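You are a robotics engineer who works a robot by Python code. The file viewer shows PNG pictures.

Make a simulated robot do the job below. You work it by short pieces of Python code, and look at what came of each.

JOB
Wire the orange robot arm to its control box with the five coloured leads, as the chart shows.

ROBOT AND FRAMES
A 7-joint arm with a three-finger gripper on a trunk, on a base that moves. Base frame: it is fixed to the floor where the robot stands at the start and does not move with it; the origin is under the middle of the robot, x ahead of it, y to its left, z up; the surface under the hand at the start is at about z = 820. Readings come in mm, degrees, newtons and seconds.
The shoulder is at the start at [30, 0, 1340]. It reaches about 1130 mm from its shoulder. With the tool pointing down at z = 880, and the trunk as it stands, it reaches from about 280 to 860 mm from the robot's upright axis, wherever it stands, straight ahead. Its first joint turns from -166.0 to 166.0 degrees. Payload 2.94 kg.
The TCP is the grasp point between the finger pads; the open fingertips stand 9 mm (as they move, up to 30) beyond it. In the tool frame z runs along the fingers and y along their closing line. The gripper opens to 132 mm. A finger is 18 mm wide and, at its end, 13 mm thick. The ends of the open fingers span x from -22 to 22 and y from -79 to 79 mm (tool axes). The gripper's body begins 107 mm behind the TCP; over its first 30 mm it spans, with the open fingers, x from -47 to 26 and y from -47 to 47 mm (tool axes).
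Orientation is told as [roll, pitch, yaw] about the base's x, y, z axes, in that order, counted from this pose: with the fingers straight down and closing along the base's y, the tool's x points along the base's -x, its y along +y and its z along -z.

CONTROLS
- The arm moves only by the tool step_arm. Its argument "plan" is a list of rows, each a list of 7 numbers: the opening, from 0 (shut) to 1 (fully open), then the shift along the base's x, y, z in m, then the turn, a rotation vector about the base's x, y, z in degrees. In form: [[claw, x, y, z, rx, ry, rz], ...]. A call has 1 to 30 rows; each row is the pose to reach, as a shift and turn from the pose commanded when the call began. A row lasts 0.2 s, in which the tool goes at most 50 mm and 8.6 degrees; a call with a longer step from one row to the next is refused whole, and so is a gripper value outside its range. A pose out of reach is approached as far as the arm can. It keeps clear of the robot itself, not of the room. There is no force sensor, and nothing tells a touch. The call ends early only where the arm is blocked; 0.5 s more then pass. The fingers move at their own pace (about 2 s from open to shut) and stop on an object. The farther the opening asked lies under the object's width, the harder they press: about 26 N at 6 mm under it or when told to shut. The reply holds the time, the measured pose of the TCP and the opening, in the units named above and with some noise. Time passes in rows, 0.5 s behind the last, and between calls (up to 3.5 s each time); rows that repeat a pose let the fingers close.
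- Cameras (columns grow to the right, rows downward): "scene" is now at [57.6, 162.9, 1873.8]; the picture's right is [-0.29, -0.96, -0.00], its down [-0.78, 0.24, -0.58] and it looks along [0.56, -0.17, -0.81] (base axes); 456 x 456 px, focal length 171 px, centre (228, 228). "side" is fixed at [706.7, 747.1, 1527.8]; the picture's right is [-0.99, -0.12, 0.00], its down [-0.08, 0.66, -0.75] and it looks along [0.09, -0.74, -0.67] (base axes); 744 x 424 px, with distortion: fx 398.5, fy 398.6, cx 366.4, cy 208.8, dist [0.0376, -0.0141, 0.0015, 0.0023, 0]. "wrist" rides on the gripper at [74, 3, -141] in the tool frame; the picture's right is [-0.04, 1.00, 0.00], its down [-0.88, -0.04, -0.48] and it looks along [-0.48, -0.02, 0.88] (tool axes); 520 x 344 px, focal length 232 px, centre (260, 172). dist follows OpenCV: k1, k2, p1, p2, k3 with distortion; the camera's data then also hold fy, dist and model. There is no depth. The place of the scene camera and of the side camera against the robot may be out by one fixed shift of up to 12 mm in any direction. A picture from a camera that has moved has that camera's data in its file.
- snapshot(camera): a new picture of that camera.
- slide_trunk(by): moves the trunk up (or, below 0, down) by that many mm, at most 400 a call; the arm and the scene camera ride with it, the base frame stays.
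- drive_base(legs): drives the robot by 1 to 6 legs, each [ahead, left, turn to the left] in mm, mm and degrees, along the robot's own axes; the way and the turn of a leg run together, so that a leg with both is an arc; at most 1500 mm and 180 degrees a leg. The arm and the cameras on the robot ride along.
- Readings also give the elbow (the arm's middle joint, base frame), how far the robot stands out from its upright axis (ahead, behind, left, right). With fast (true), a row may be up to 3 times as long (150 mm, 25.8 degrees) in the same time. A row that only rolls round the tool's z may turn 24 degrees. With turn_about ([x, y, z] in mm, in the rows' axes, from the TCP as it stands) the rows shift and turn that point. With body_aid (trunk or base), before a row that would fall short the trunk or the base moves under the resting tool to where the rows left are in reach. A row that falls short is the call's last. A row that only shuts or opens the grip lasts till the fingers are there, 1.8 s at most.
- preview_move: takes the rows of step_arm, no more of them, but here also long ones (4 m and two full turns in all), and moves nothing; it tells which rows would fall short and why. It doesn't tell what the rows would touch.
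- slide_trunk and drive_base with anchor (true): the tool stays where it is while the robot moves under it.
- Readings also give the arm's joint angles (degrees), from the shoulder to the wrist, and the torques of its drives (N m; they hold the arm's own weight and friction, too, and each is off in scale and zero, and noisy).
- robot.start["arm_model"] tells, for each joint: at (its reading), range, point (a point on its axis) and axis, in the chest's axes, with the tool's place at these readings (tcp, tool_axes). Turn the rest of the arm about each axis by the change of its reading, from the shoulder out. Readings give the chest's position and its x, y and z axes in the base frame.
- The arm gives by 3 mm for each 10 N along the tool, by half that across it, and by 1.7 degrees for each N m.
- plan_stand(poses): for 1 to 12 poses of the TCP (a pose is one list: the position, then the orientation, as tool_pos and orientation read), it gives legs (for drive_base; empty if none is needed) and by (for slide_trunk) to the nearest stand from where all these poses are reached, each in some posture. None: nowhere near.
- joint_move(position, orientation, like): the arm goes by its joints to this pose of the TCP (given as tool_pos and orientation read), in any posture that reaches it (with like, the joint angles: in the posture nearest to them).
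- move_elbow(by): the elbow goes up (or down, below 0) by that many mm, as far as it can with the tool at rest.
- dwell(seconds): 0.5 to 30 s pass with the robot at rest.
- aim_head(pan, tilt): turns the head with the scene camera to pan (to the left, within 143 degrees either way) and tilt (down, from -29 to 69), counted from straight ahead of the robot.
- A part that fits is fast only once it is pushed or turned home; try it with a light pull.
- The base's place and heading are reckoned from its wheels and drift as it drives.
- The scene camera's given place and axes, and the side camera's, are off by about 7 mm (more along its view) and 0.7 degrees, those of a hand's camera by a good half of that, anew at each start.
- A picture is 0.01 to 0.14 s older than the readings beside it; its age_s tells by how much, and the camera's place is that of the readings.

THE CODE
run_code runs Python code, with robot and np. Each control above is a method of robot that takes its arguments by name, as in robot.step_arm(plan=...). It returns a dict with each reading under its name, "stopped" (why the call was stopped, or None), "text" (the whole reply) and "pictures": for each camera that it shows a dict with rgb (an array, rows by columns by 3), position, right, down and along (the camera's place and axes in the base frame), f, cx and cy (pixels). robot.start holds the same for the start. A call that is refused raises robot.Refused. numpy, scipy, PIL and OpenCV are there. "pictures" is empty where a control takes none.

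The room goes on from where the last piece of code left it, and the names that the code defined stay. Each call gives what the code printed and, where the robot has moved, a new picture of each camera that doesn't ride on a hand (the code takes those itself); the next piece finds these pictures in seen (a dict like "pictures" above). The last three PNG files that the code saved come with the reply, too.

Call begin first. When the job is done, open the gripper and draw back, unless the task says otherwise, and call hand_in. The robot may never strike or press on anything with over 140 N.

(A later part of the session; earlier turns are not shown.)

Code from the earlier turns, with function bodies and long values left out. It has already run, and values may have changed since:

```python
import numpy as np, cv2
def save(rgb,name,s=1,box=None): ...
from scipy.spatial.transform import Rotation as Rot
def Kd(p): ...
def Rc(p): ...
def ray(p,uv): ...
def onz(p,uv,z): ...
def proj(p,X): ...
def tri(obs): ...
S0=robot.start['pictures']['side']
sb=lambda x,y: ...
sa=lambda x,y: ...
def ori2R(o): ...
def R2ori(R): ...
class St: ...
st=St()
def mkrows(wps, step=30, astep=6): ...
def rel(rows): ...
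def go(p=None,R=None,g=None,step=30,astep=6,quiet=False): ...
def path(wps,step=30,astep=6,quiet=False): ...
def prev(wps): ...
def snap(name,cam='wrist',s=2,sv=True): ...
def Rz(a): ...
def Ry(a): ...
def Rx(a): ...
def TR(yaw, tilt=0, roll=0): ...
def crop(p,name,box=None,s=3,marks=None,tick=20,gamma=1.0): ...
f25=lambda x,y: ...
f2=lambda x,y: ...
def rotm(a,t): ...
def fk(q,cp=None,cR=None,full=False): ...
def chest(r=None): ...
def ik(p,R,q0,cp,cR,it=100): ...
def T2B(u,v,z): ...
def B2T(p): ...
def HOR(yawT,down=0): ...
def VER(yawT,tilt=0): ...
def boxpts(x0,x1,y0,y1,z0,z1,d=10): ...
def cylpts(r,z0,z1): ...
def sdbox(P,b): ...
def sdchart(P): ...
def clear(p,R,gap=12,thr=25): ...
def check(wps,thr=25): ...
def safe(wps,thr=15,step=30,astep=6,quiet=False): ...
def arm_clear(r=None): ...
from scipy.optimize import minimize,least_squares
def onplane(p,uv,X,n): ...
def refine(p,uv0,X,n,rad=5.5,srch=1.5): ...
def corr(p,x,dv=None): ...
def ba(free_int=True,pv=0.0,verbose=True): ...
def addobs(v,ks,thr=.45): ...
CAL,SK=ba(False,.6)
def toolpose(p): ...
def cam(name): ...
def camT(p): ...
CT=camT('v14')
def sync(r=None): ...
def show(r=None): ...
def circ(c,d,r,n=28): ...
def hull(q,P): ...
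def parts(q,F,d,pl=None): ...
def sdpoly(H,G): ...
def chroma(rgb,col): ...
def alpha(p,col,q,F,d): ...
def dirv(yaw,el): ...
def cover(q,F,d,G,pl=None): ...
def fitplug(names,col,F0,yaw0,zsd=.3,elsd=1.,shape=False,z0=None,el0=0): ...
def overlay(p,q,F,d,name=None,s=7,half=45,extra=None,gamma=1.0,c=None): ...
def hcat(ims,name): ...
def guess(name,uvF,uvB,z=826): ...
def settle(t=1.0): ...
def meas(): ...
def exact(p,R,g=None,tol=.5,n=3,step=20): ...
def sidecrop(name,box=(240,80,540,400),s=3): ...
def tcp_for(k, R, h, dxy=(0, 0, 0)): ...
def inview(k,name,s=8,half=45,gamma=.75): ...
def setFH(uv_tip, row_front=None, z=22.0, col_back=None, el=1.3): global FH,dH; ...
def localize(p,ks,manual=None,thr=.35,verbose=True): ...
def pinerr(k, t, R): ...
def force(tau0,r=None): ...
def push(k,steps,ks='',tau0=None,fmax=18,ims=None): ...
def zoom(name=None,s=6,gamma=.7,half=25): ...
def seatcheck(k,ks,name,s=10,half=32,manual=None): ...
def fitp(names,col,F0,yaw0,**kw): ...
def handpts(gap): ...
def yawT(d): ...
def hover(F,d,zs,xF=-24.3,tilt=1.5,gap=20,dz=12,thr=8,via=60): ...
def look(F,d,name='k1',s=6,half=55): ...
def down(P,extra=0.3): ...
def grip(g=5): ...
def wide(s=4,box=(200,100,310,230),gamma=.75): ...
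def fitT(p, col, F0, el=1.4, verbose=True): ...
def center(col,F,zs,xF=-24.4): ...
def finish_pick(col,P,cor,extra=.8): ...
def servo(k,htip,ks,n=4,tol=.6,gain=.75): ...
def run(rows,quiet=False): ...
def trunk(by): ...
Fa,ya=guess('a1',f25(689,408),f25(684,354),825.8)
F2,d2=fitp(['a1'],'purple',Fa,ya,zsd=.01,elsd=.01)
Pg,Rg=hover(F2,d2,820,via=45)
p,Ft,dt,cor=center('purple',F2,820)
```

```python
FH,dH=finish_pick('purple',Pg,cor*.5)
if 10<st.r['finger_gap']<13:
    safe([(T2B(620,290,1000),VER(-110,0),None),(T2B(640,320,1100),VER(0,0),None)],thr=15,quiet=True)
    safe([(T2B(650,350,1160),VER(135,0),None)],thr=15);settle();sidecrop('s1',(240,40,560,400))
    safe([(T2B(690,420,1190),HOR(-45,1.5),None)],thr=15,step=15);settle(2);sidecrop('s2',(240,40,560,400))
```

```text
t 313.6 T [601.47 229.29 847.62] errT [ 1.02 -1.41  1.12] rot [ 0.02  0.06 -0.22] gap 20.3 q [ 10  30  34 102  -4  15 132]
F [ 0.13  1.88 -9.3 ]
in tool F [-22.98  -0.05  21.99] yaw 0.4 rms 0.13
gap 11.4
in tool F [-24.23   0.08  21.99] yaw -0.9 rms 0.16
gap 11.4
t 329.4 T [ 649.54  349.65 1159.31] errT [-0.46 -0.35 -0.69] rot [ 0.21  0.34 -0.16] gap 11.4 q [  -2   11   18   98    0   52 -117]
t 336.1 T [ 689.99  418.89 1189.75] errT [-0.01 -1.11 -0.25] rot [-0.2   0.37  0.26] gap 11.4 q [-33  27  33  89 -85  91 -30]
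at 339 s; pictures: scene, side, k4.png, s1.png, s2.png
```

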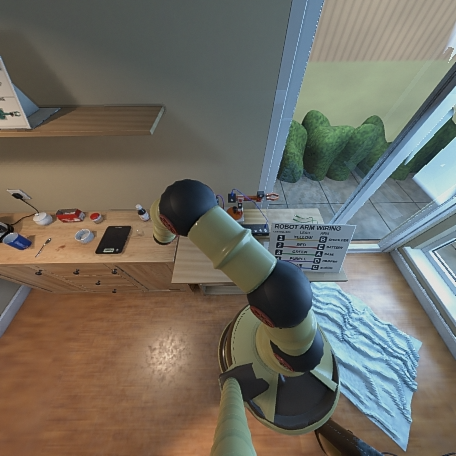

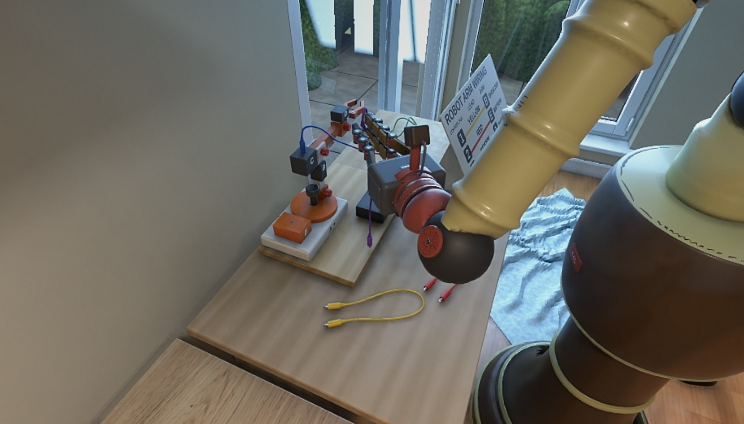

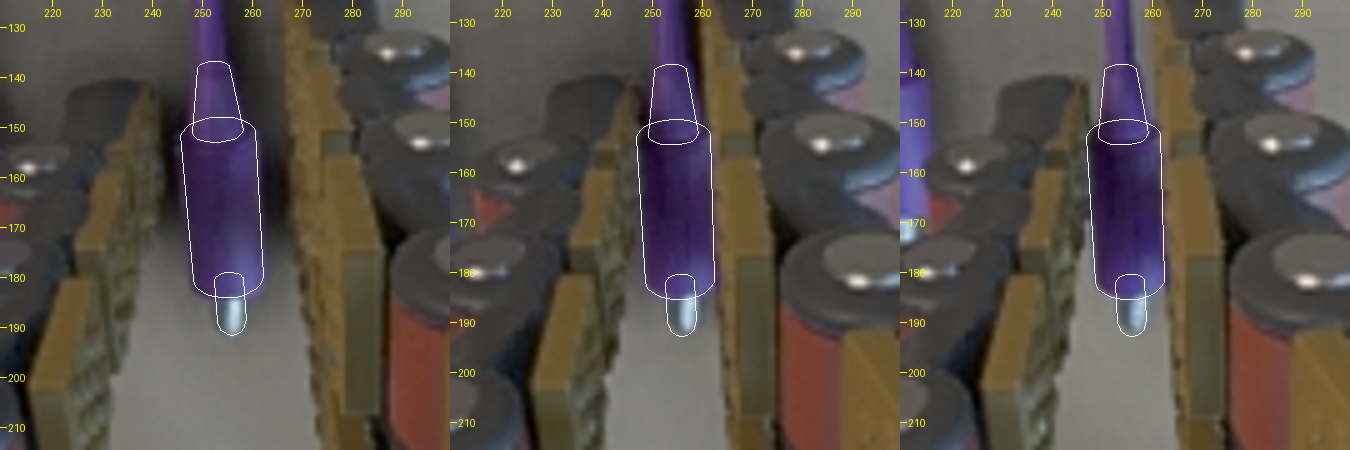

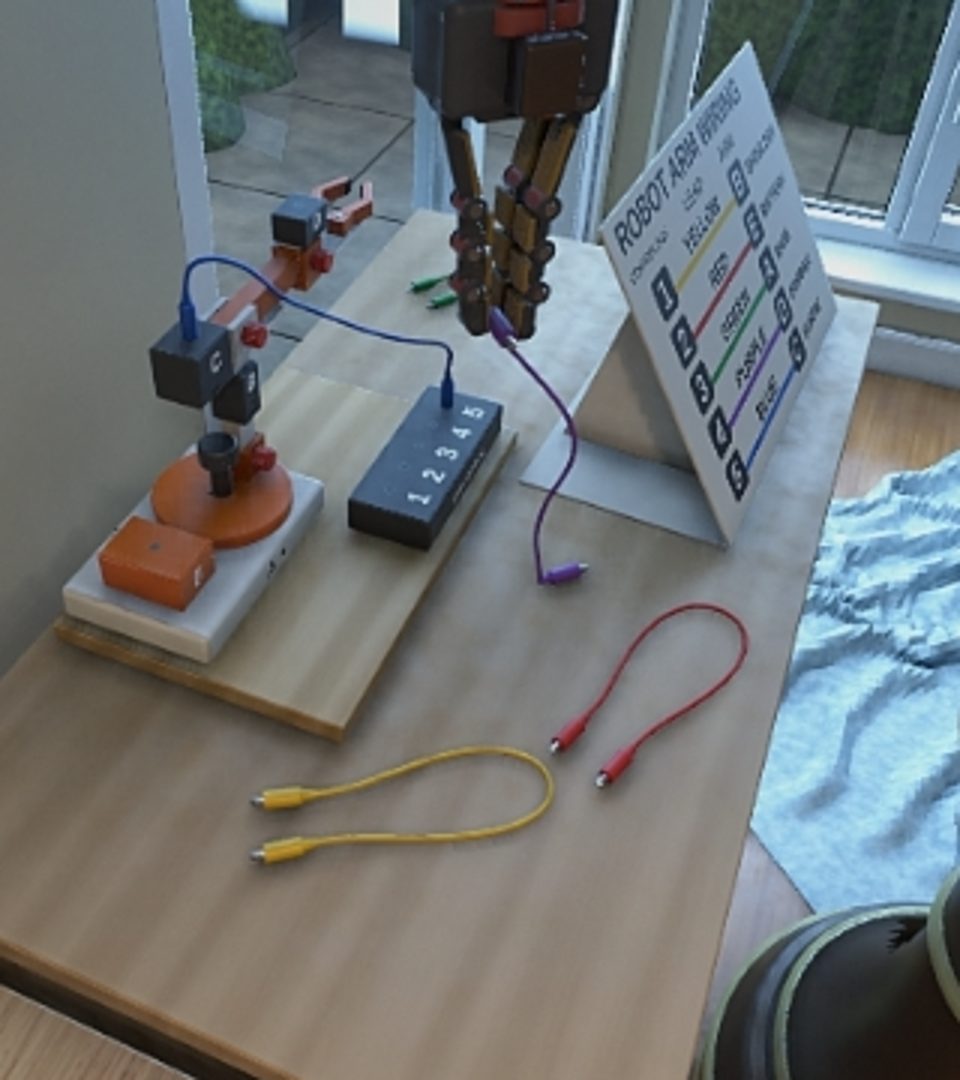

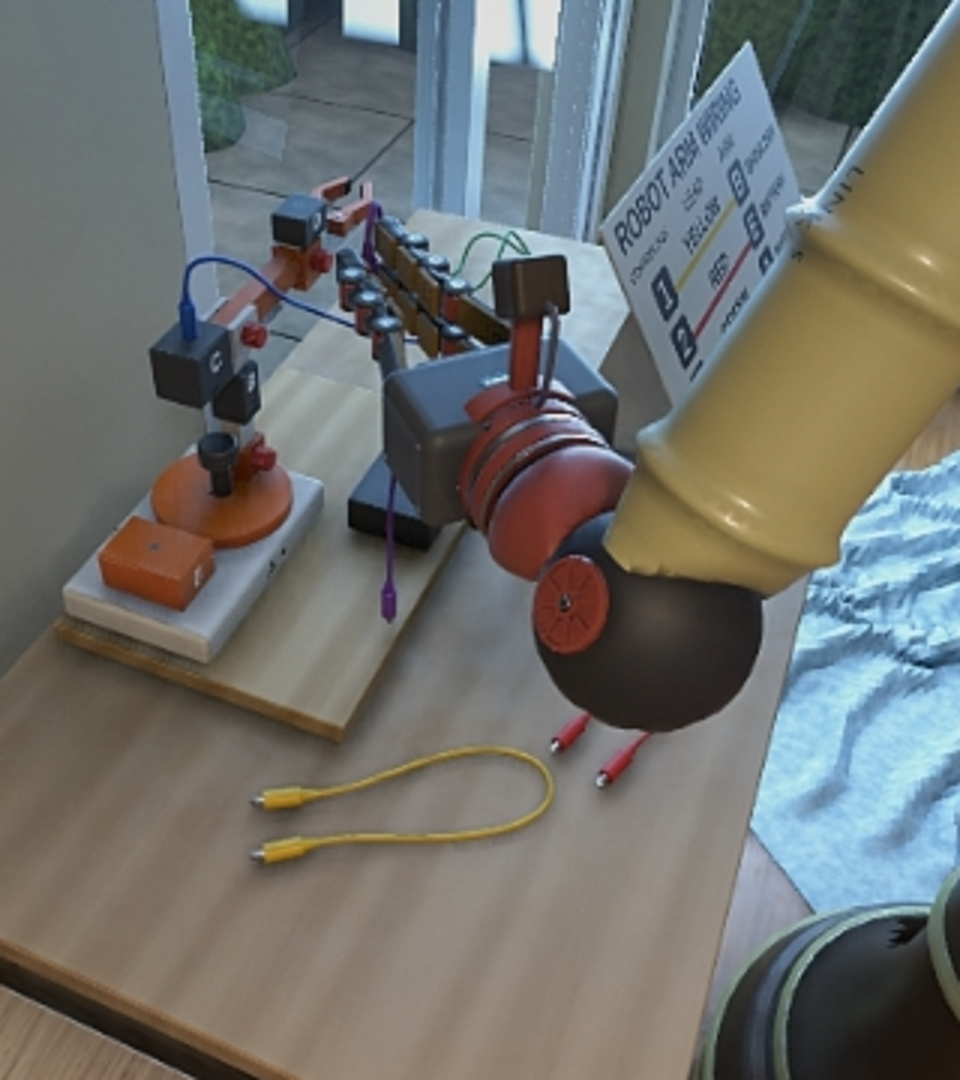

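```python
# correct the side camera's pose from points already measured
sp=[(SK['C'],sb(189,337)),(SK['D'],sb(298,207)),(SK['E'],sb(154,547)),(SK['A'],sb(283,551)),(SK['1'],sb(390,490)),(SK['5'],sb(446,405)),(T2B(519,513.3,826),sb(566,914)),(T2B(502.5,549.5,826),sb(574,976)),(T2B(589.2,207.8,826),sb(600,571))]
def sidec(x):
    q=dict(S0);M=Rot.from_rotvec(np.radians(x[3:])).as_matrix()@Rc(S0);q.update(position=S0['position']+x[:3],right=M[:,0],down=M[:,1],along=M[:,2]);return q
s=least_squares(lambda x:np.r_[np.concatenate([proj(sidec(x),X)-u for X,u in sp])/.5,x/[10,10,10,1,1,1]],np.zeros(6));SC=sidec(s.x);print(s.x,s.fun[:18]*.5)
for z in (840,860,880,900): print(z,B2T(onz(SC,sb(389,621),z)))
p=snap('a1');sc=snap('sc','scene',sv=False);crop(sc,'sc',(170,190,300,300),7,tick=10)
```

```text
[ 3.18 -0.67 -7.1  -0.06 -0.15  0.27] [-0.29  0.1   0.31 -0.52  0.11  0.1   0.12  0.49 -0.07  0.02  0.59  0.24  0.02  0.12  0.05 -0.16 -0.8  -0.35]
840 [716.97 342.73 840.  ]
860 [709.44 359.73 860.  ]
880 [701.91 376.73 880.  ]
900 [694.38 393.73 900.  ]
at 339 s; pictures: a1.png, sc.png
```

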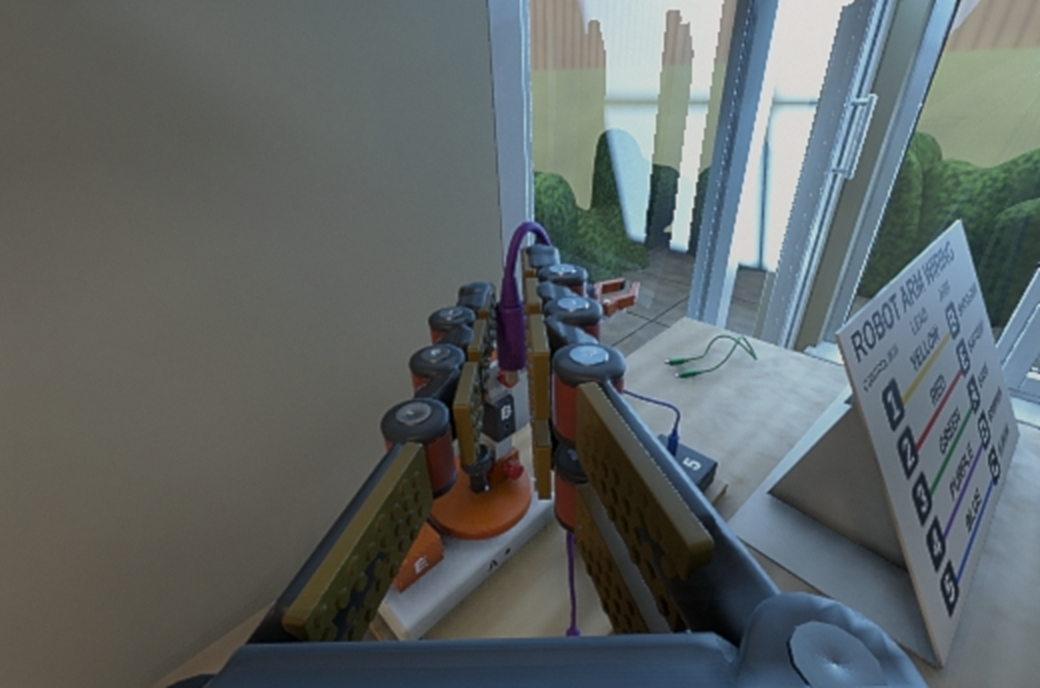

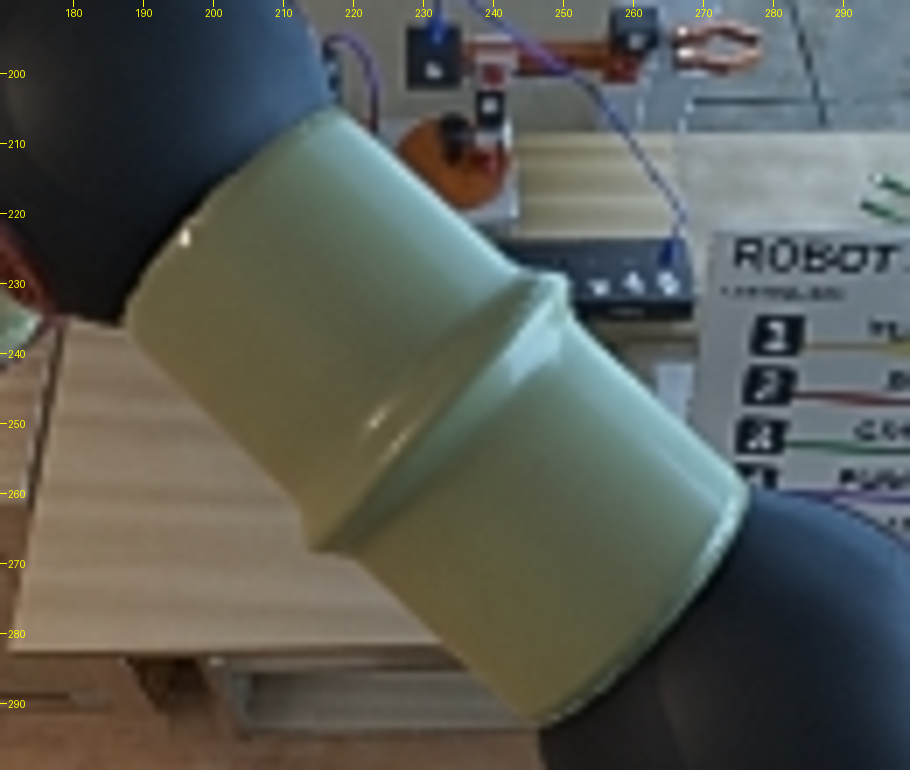

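```python
Ri=HOR(-45,1.5)
safe([(T2B(745,495,1200),Ri,None)],step=10);settle(2.5);sidecrop('s1',(240,40,560,400),2.5)
safe([(T2B(738,485,1172),Ri,None),(T2B(690,410,1140),Ri,None),(T2B(680,330,1085),Ri,None)],step=10);settle(1);sidecrop('s2',(240,40,560,400),2.5);snap('a1')
```

```text
t 341.2 T [ 744.53  494.72 1198.9 ] errT [-0.47 -0.28 -1.1 ] rot [-0.13  0.28  0.11] gap 11.4 q [-33  37  27  76 -85  92 -40]
t 349.6 T [ 680.55  330.36 1084.65] errT [ 0.55  0.36 -0.35] rot [-0.22  0.4   0.28] gap 11.4 q [-27  31  41  93 -91  88 -16]
at 351 s; pictures: scene, side, s1.png, s2.png, a1.png
```

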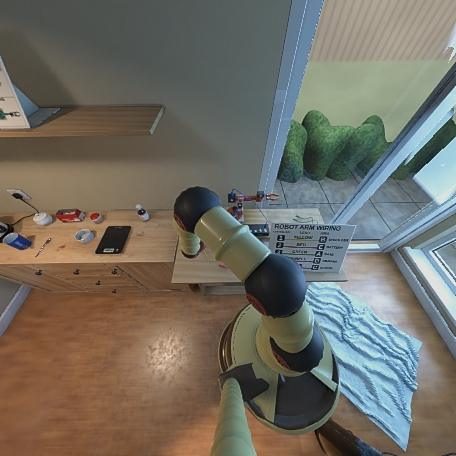

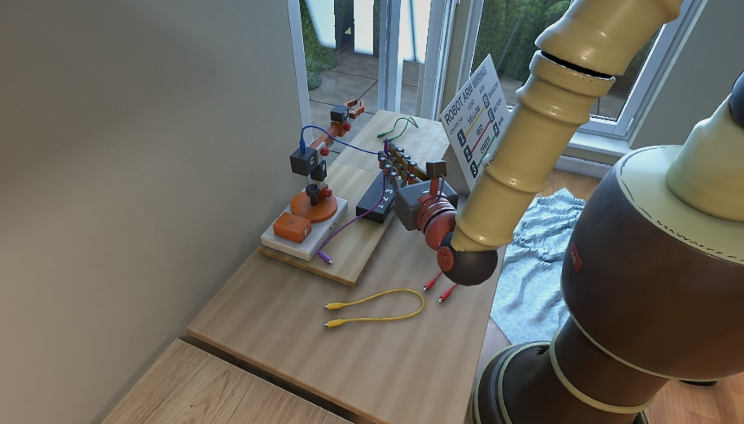

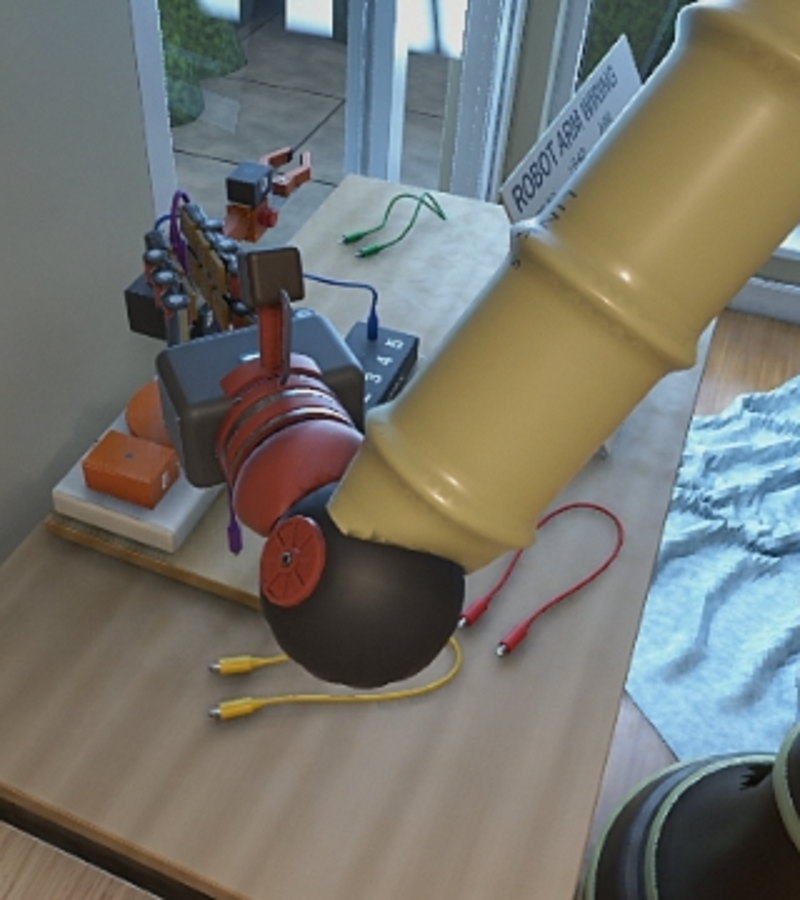

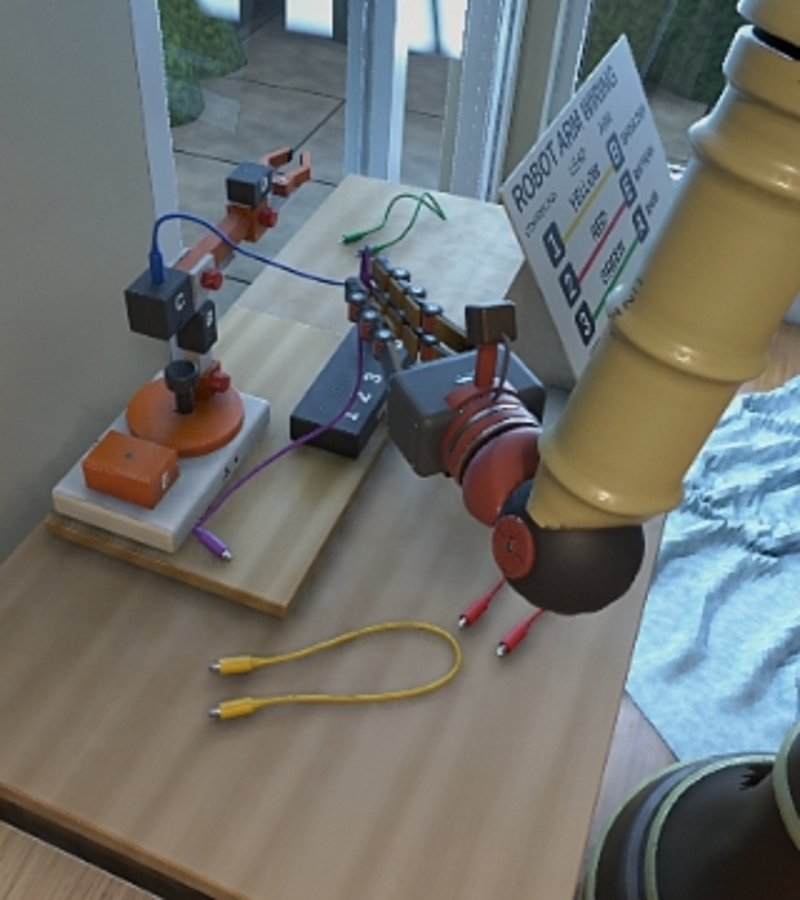

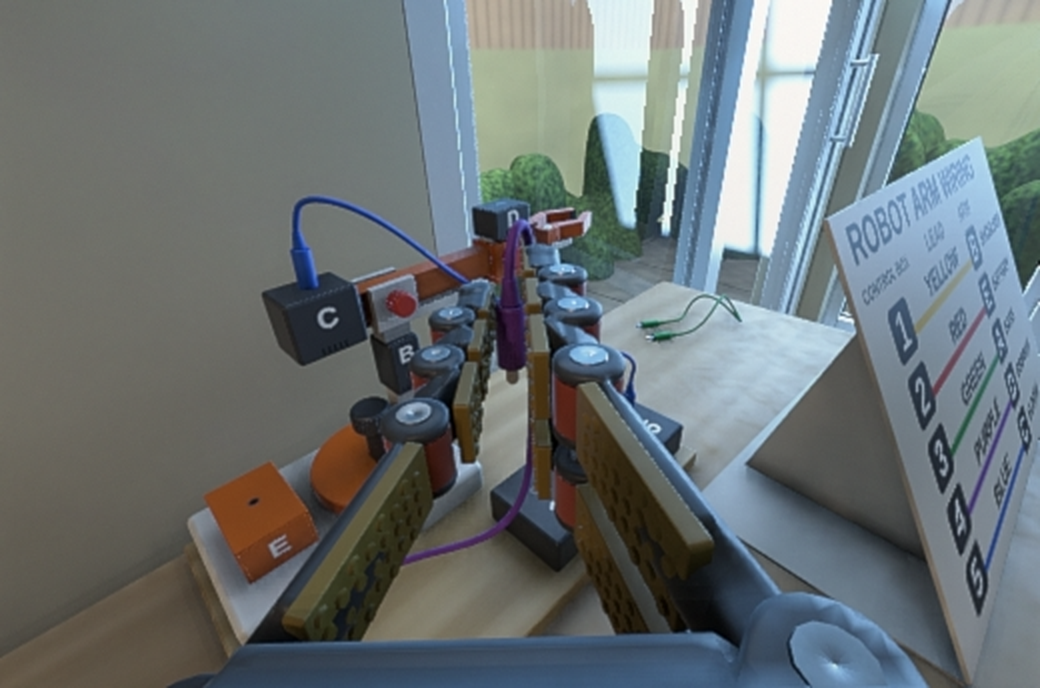

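```python
safe([(T2B(690,250,1085),Ri,None),(T2B(705,205,1070),Ri,None)],step=10);settle(1);sidecrop('s1',(240,40,560,400),2.5)
safe([(T2B(735,175,985),Ri,None),(tcp_for('4',Ri,32),Ri,None)],step=10);settle(1);sidecrop('s2',(240,40,560,400),2.5)
p=inview('4','i1');save(p['rgb'],'i1f.png',2)
```

```text
t 353.9 T [ 704.88  205.08 1068.67] errT [-0.12  0.08 -1.33] rot [-0.24  0.34  0.22] gap 11.4 q [ -13   28   45   98 -105   86   -9]
t 358.6 T [750.79 152.86 926.73] errT [ 1.63 -1.83 -2.46] rot [-0.21  0.28  0.24] gap 11.4 q [  -4   48   47   81 -114   87   -3]
socket in tool [-53.76  -0.48  20.44] minus plug front [-29.53  -0.56  -1.55] px [256.84 212.85]
at 360 s; pictures: scene, side, s2.png, i1.png, i1f.png
```

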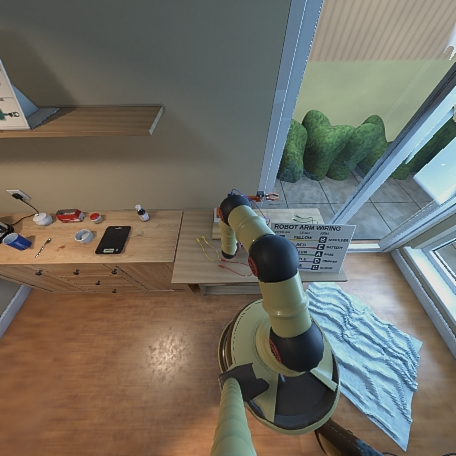

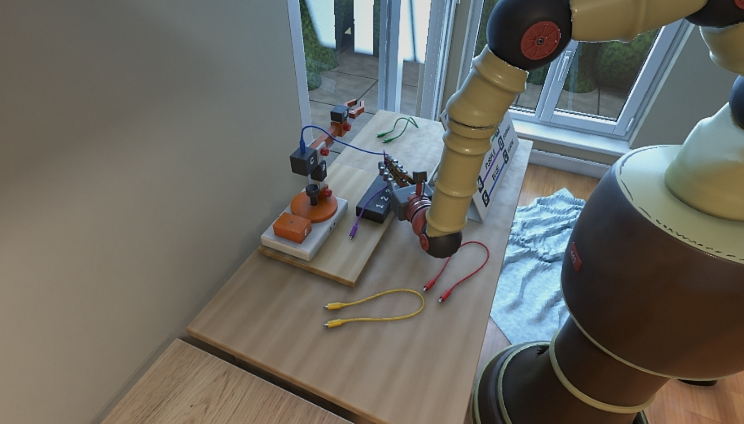

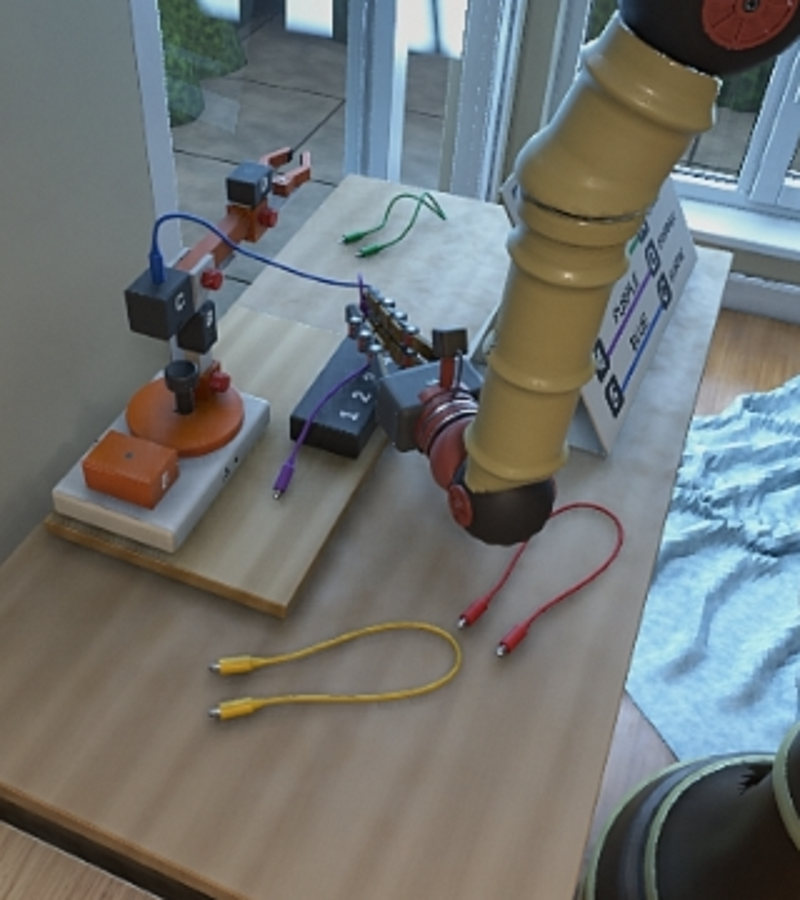

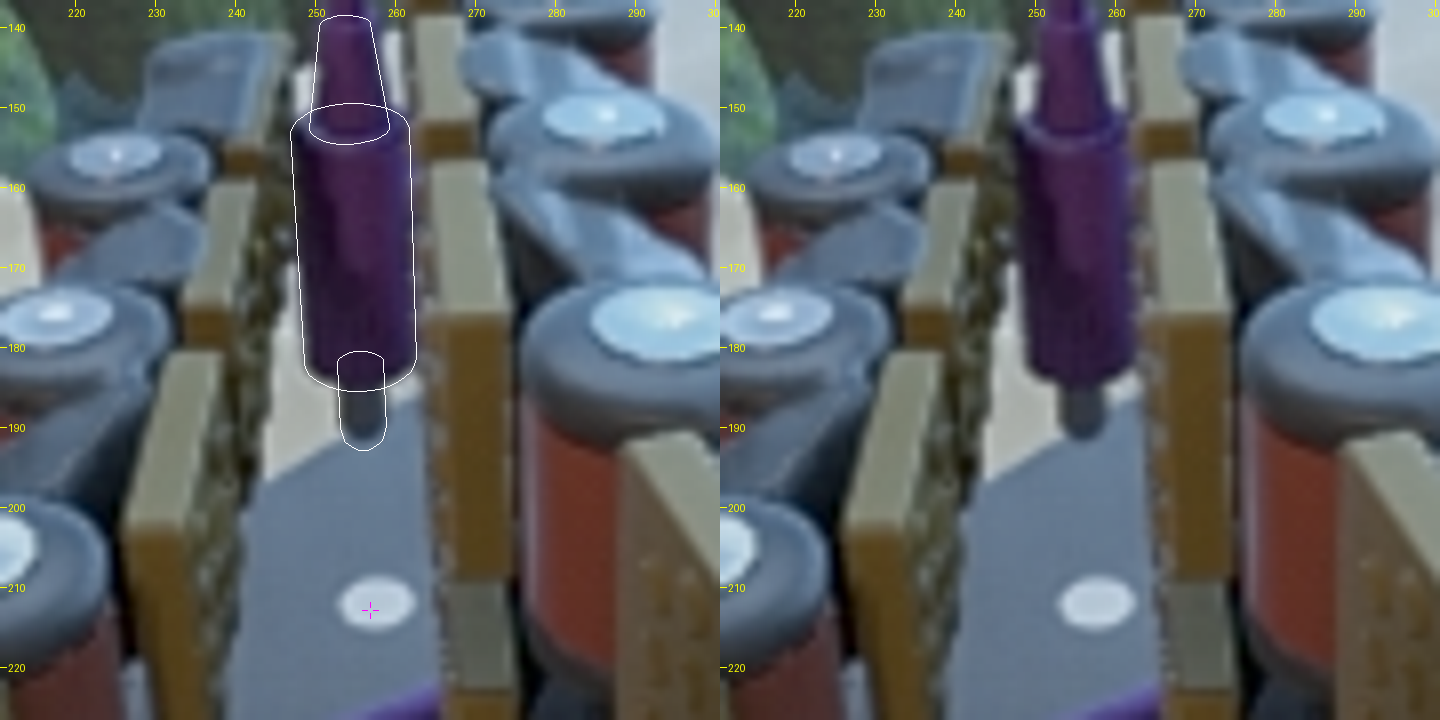

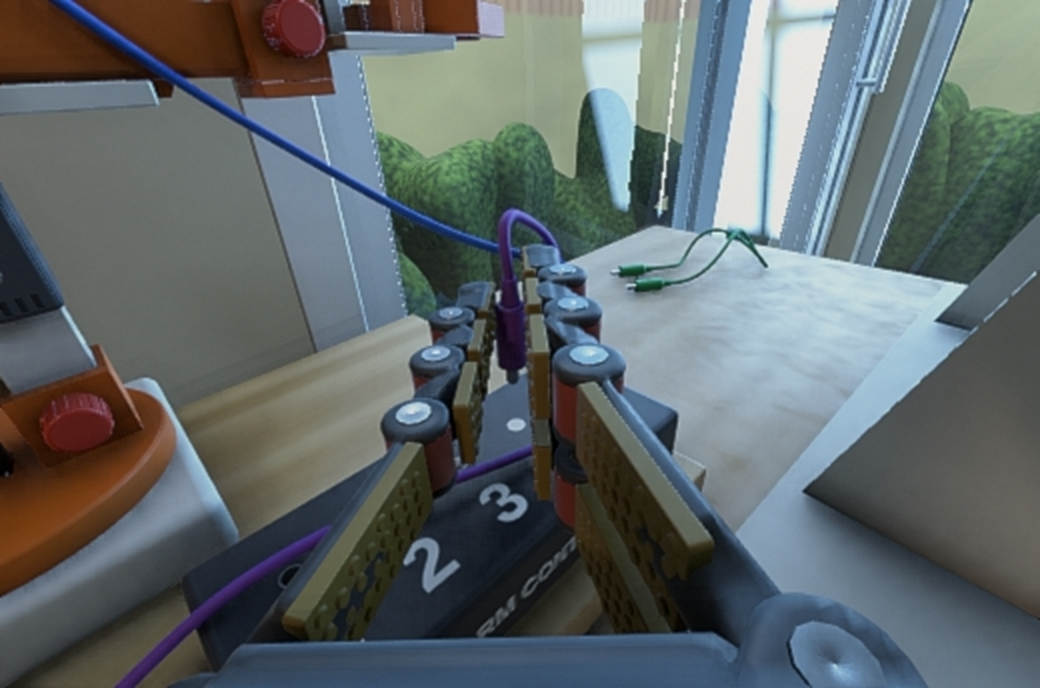

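```python
safe([(T2B(730,185,990),Ri,None),(T2B(690,290,1090),Ri,None)],step=15,quiet=True)
safe([(T2B(680,290,1090),Ri@Rz(-70),None)],step=15,quiet=True);settle(1.5);sidecrop('s1',(240,40,560,400),2.5)
safe([(T2B(690,260,1020),Ri@Rz(-60),None)],step=12,quiet=True);settle(1)
safe([(T2B(705,230,1000),Ri,None)],step=12,astep=4);settle(1);sidecrop('s2',(240,40,560,400),2.5);snap('a1')
```

```text
t 374.8 T [705.79 229.15 998.69] errT [ 0.79 -0.85 -1.31] rot [0.03 0.47 0.25] gap 11.4 q [ -15   38   47   90 -103   87   -6]
at 376 s; pictures: scene, side, s1.png, s2.png, a1.png
```

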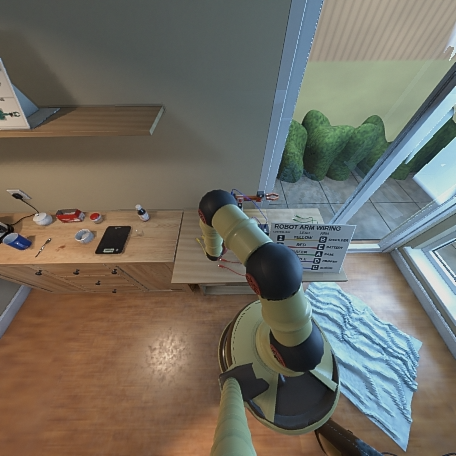

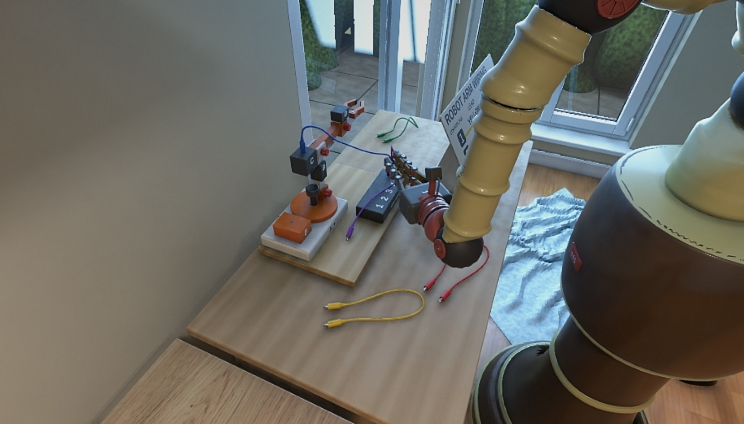

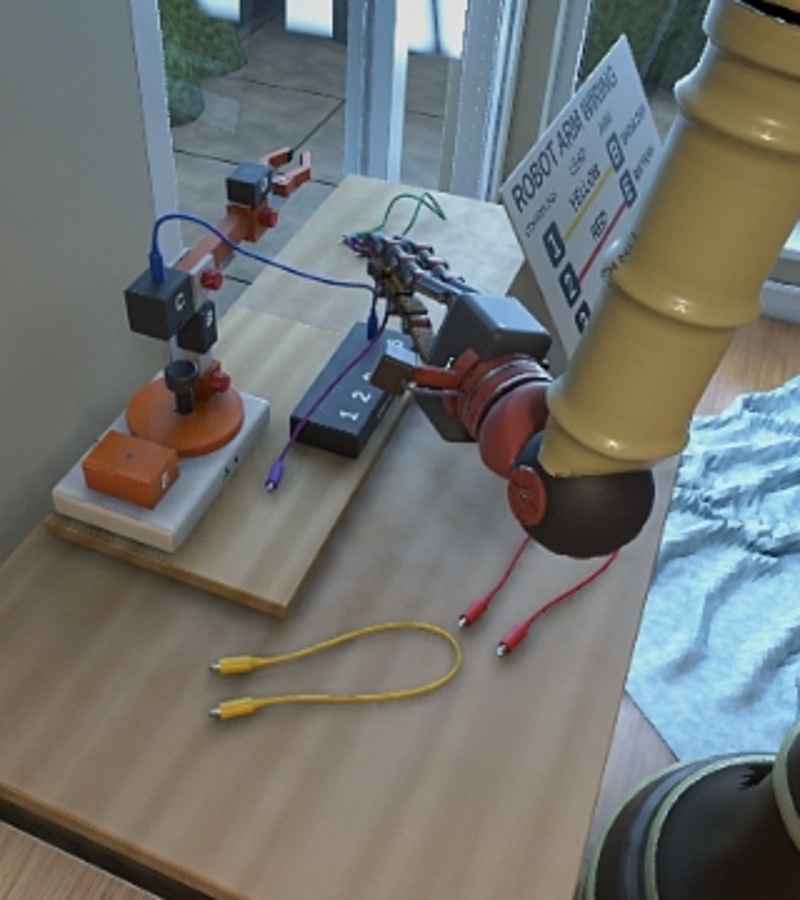

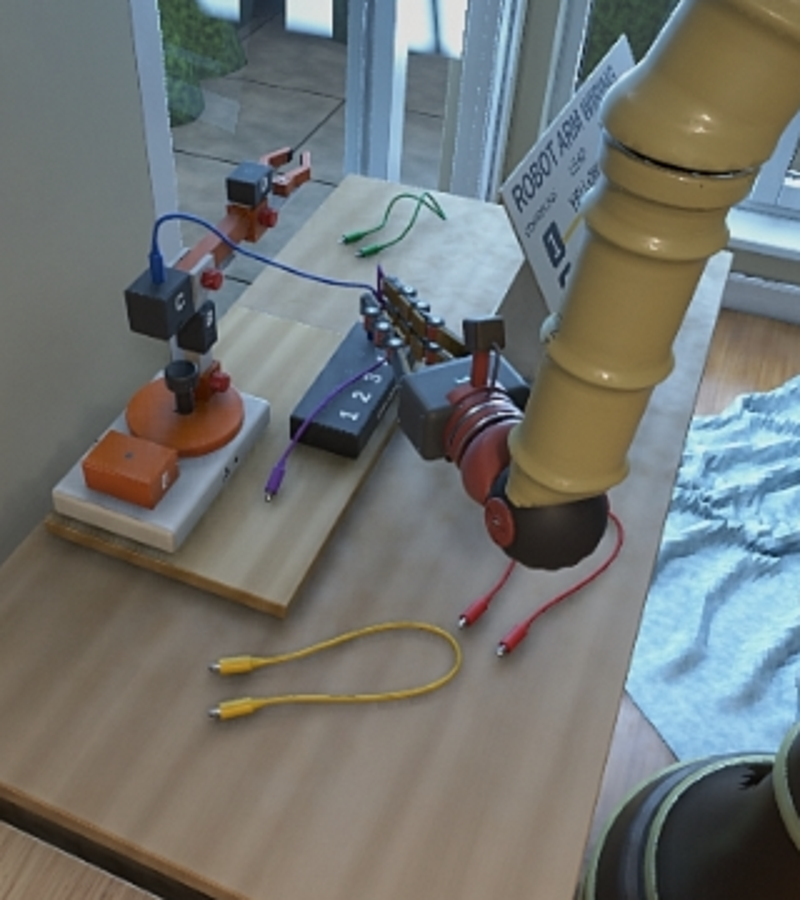

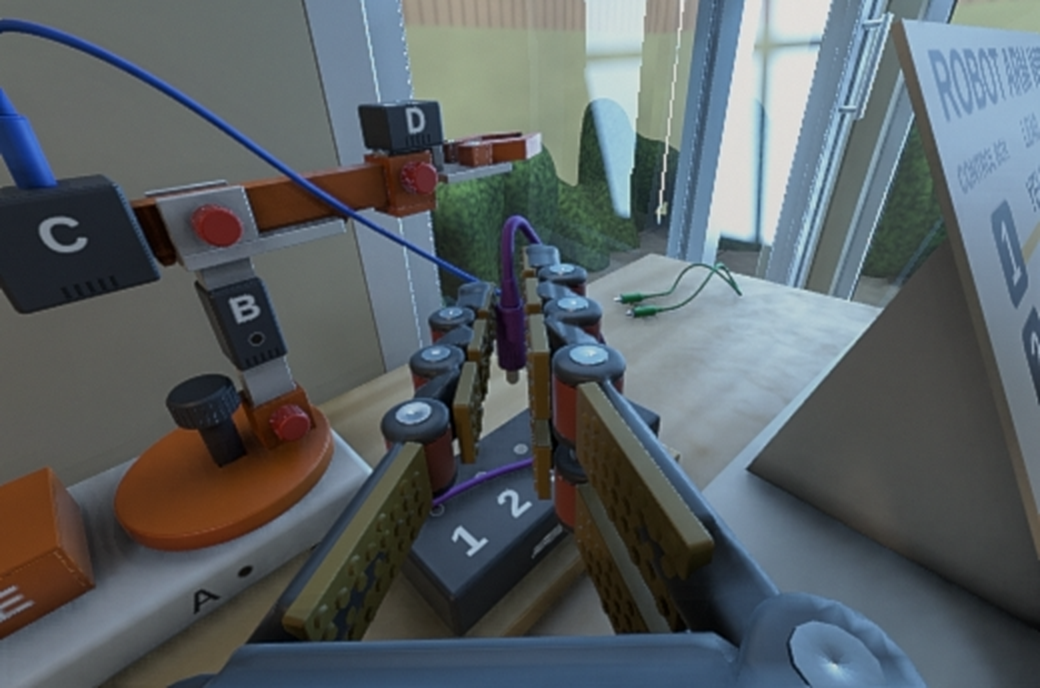

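```python
Ri=HOR(-22,1.5)
def atplug(u,v,z,R): return T2B(u,v,z)-R@FH
print(clear(tcp_for('4',Ri,0),Ri,22,40))
safe([(atplug(745,230,1030,Ri),Ri,None),(atplug(790,225,960,Ri),Ri,None),(atplug(795,205,900,Ri),Ri,None)],step=12,astep=4,thr=10);settle(1);print(arm_clear());sidecrop('s1',(240,40,560,400),2.5);snap('a1')
```

```text
{'fing-board': np.float64(35.0), 'fing-box': np.float64(2.1), 'body-table': np.float64(33.1), 'wrist-table': np.float64(29.3)}
t 380.2 T [774.78 212.41 923.55] errT [-0.46 -0.66 -1.25] rot [-0.17  0.16  0.07] gap 11.4 q [  -2   46   51   84 -139   89    1]
127.37726650706745
at 383 s; pictures: scene, side, s1.png, a1.png
```

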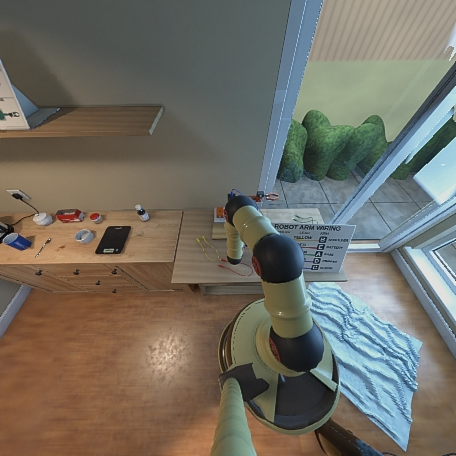

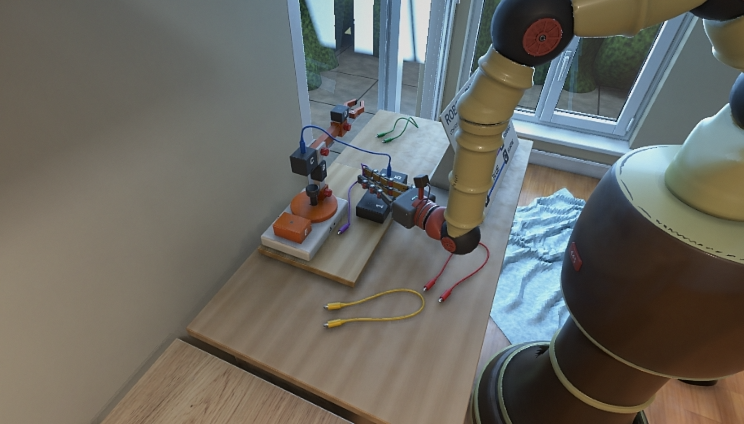

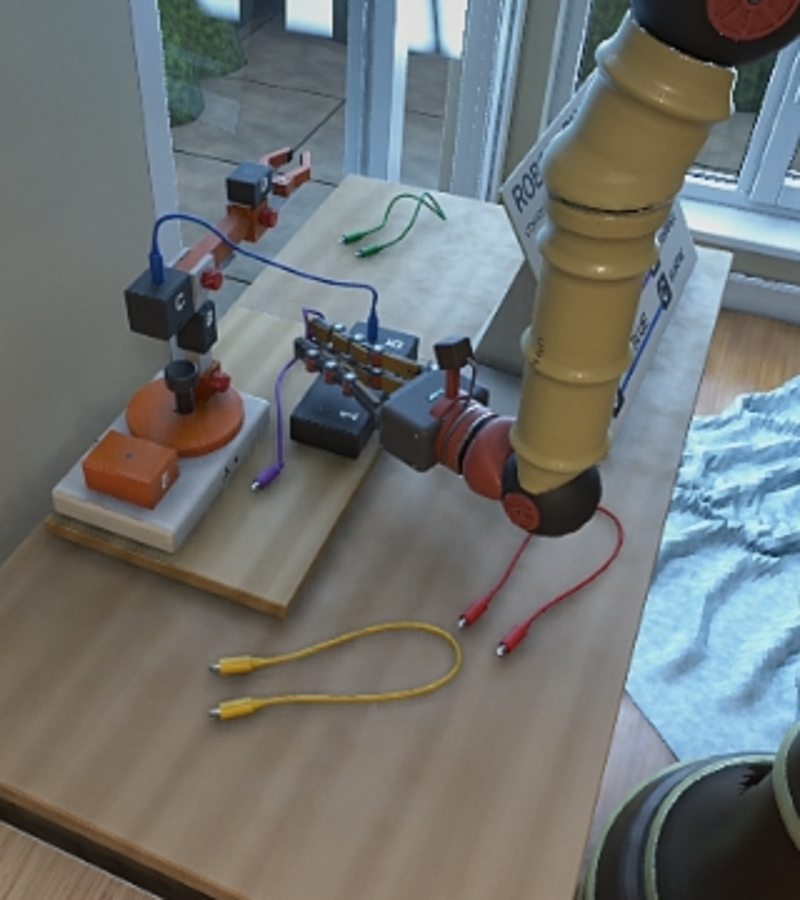

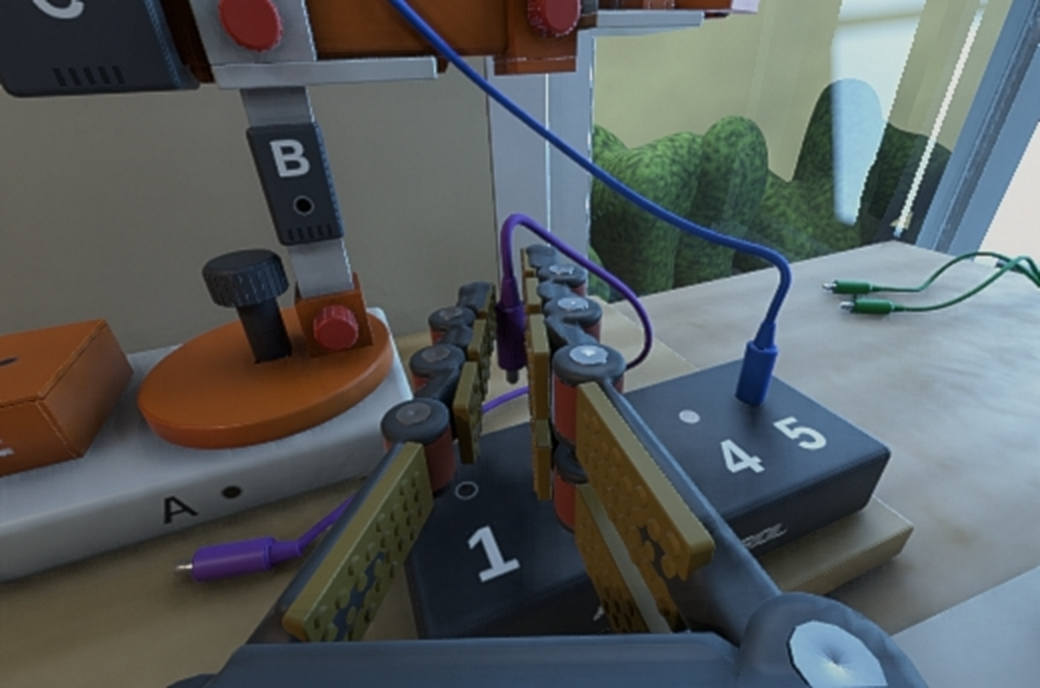

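```python
Ri=HOR(-28,1.5)
safe([(atplug(780,160,898,Ri),Ri,None),(tcp_for('4',Ri,24),Ri,None)],step=8,astep=4,thr=10);settle(1)
setFH((255.4,191.5),184.7,22.,254.2)
p=inview('4','i1');save(p['rgb'],'i1f.png',2)
```

```text
t 386.9 T [746.63 148.14 920.6 ] errT [ 1.25 -1.49 -0.59] rot [-0.13  0.09  0.13] gap 11.4 q [   2   45   53   86 -138   92    3]
FH [-23.17  -0.21  22.  ] dH [-99.92  -3.33   2.27] res [ 0.    0.33 -0.31 -0.  ]
socket in tool [-46.23   0.98  20.2 ] minus plug front [-23.05   1.19  -1.8 ] px [258.12 205.78]
at 388 s; pictures: scene, side, i1.png, i1f.png
```

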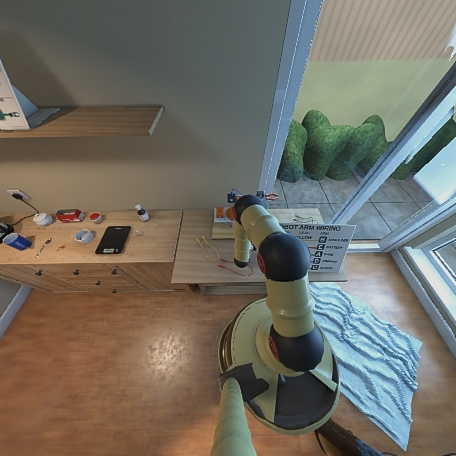

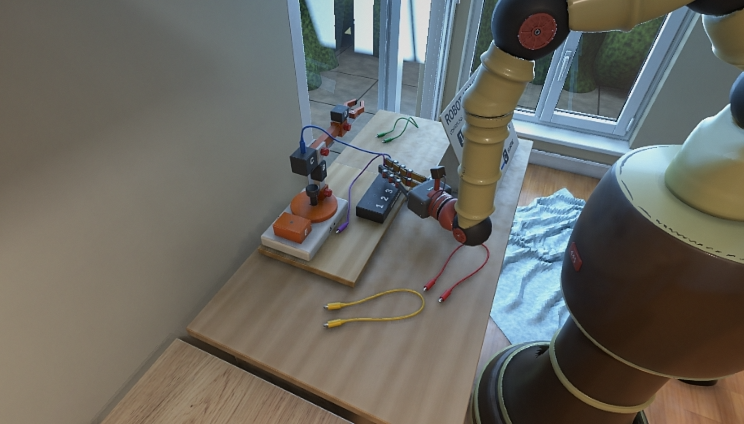

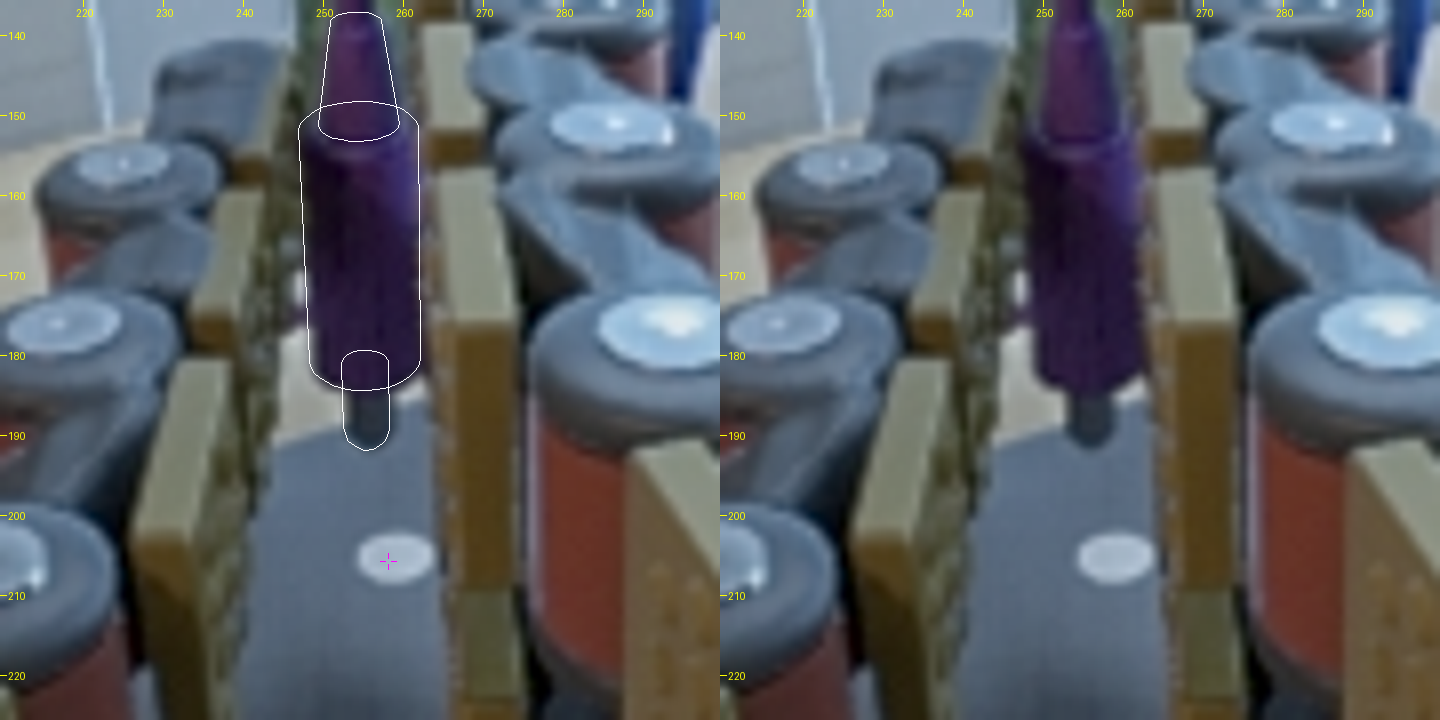

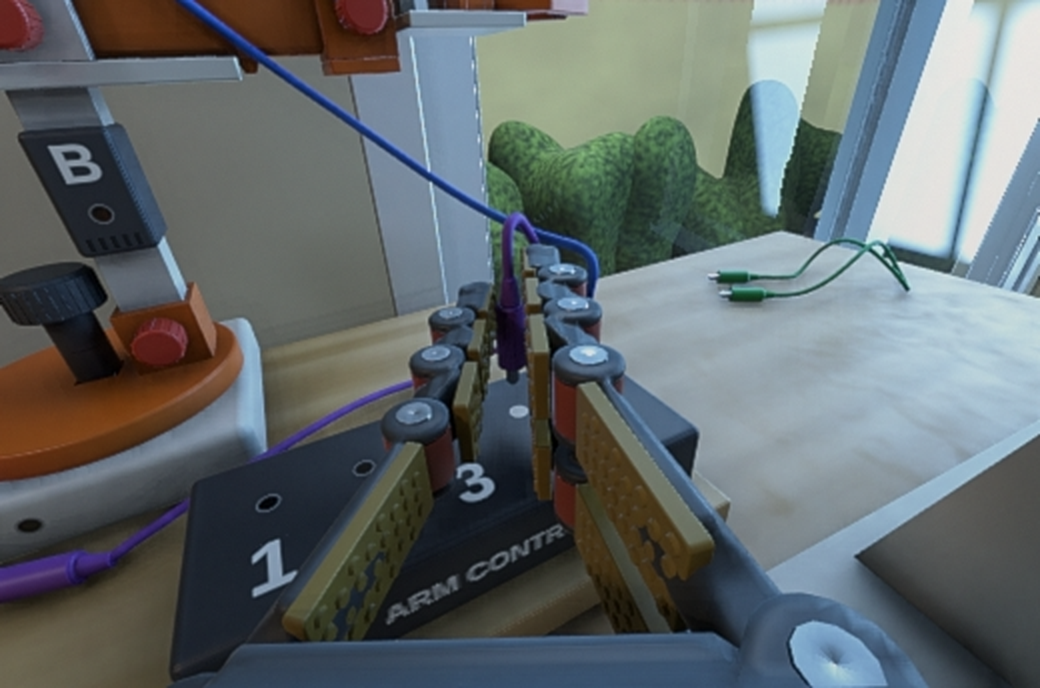

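```python
e,h=servo('4',5,'124B')
ims=[];tau0=push('4',[3,2,2,2],ks='12B',fmax=6,ims=ims);hcat(ims,'i2')
```

```text
loc {'1': [133.7, 251.0], '2': [181.6, 233.5], '4': [258.9, 205.2], 'B': [50.3, 106.5]} dT [-0.69  1.18  0.28] res 0.12
  lateral T [2.15 1.48 0.  ] tool [ 0.03 -2.31  1.21] h 13.28
loc {'1': [126.9, 240.6], '2': [176.0, 223.5], '4': [255.1, 196.0], 'B': [43.4, 95.6]} dT [-0.03  0.63 -1.08] res 0.1
  lateral T [-0.86 -0.18  0.  ] tool [-0.02  0.57 -0.68] h 5.26
loc {'1': [126.9, 240.6], '2': [175.9, 223.5], '4': [255.1, 196.0], 'B': [43.3, 95.6]} dT [-0.05  0.62 -1.07] res 0.11
  lateral T [-0.89 -0.19  0.  ] tool [-0.02  0.59 -0.69] h 5.26
loc {'1': [126.7, 243.0], '2': [176.2, 225.6], '4': [255.9, 197.7], 'B': [42.6, 96.6]} dT [-0.2   1.53 -0.87] res 0.11
  lateral T [ 1.04 -0.46  0.  ] tool [ 0.03 -0.08  1.14] h 5.54
cmd h 3.3 meas h 2.2 lat tool [ 0.02 -0.82  0.66] F(T) [-1.04  0.61 -0.05] rot [ 0.18 -0.03 -0.05] gap 11.4
cmd h 1.3 meas h 0.1 lat tool [ 0.   -0.28  0.14] F(T) [ 0.83 -0.25  0.02] rot [ 0.12 -0.09 -0.1 ] gap 11.4
cmd h -0.7 meas h -1.0 lat tool [ 0.   -0.22  0.12] F(T) [-0.06 -0.46 -2.09] rot [ 0.18 -0.03 -0.06] gap 11.4
cmd h -2.7 meas h -2.9 lat tool [ 0.01 -0.44  0.4 ] F(T) [ 0.17 -0.38 -4.75] rot [0.18 0.2  0.02] gap 11.4
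at 397 s; pictures: scene, side, i2.png
```

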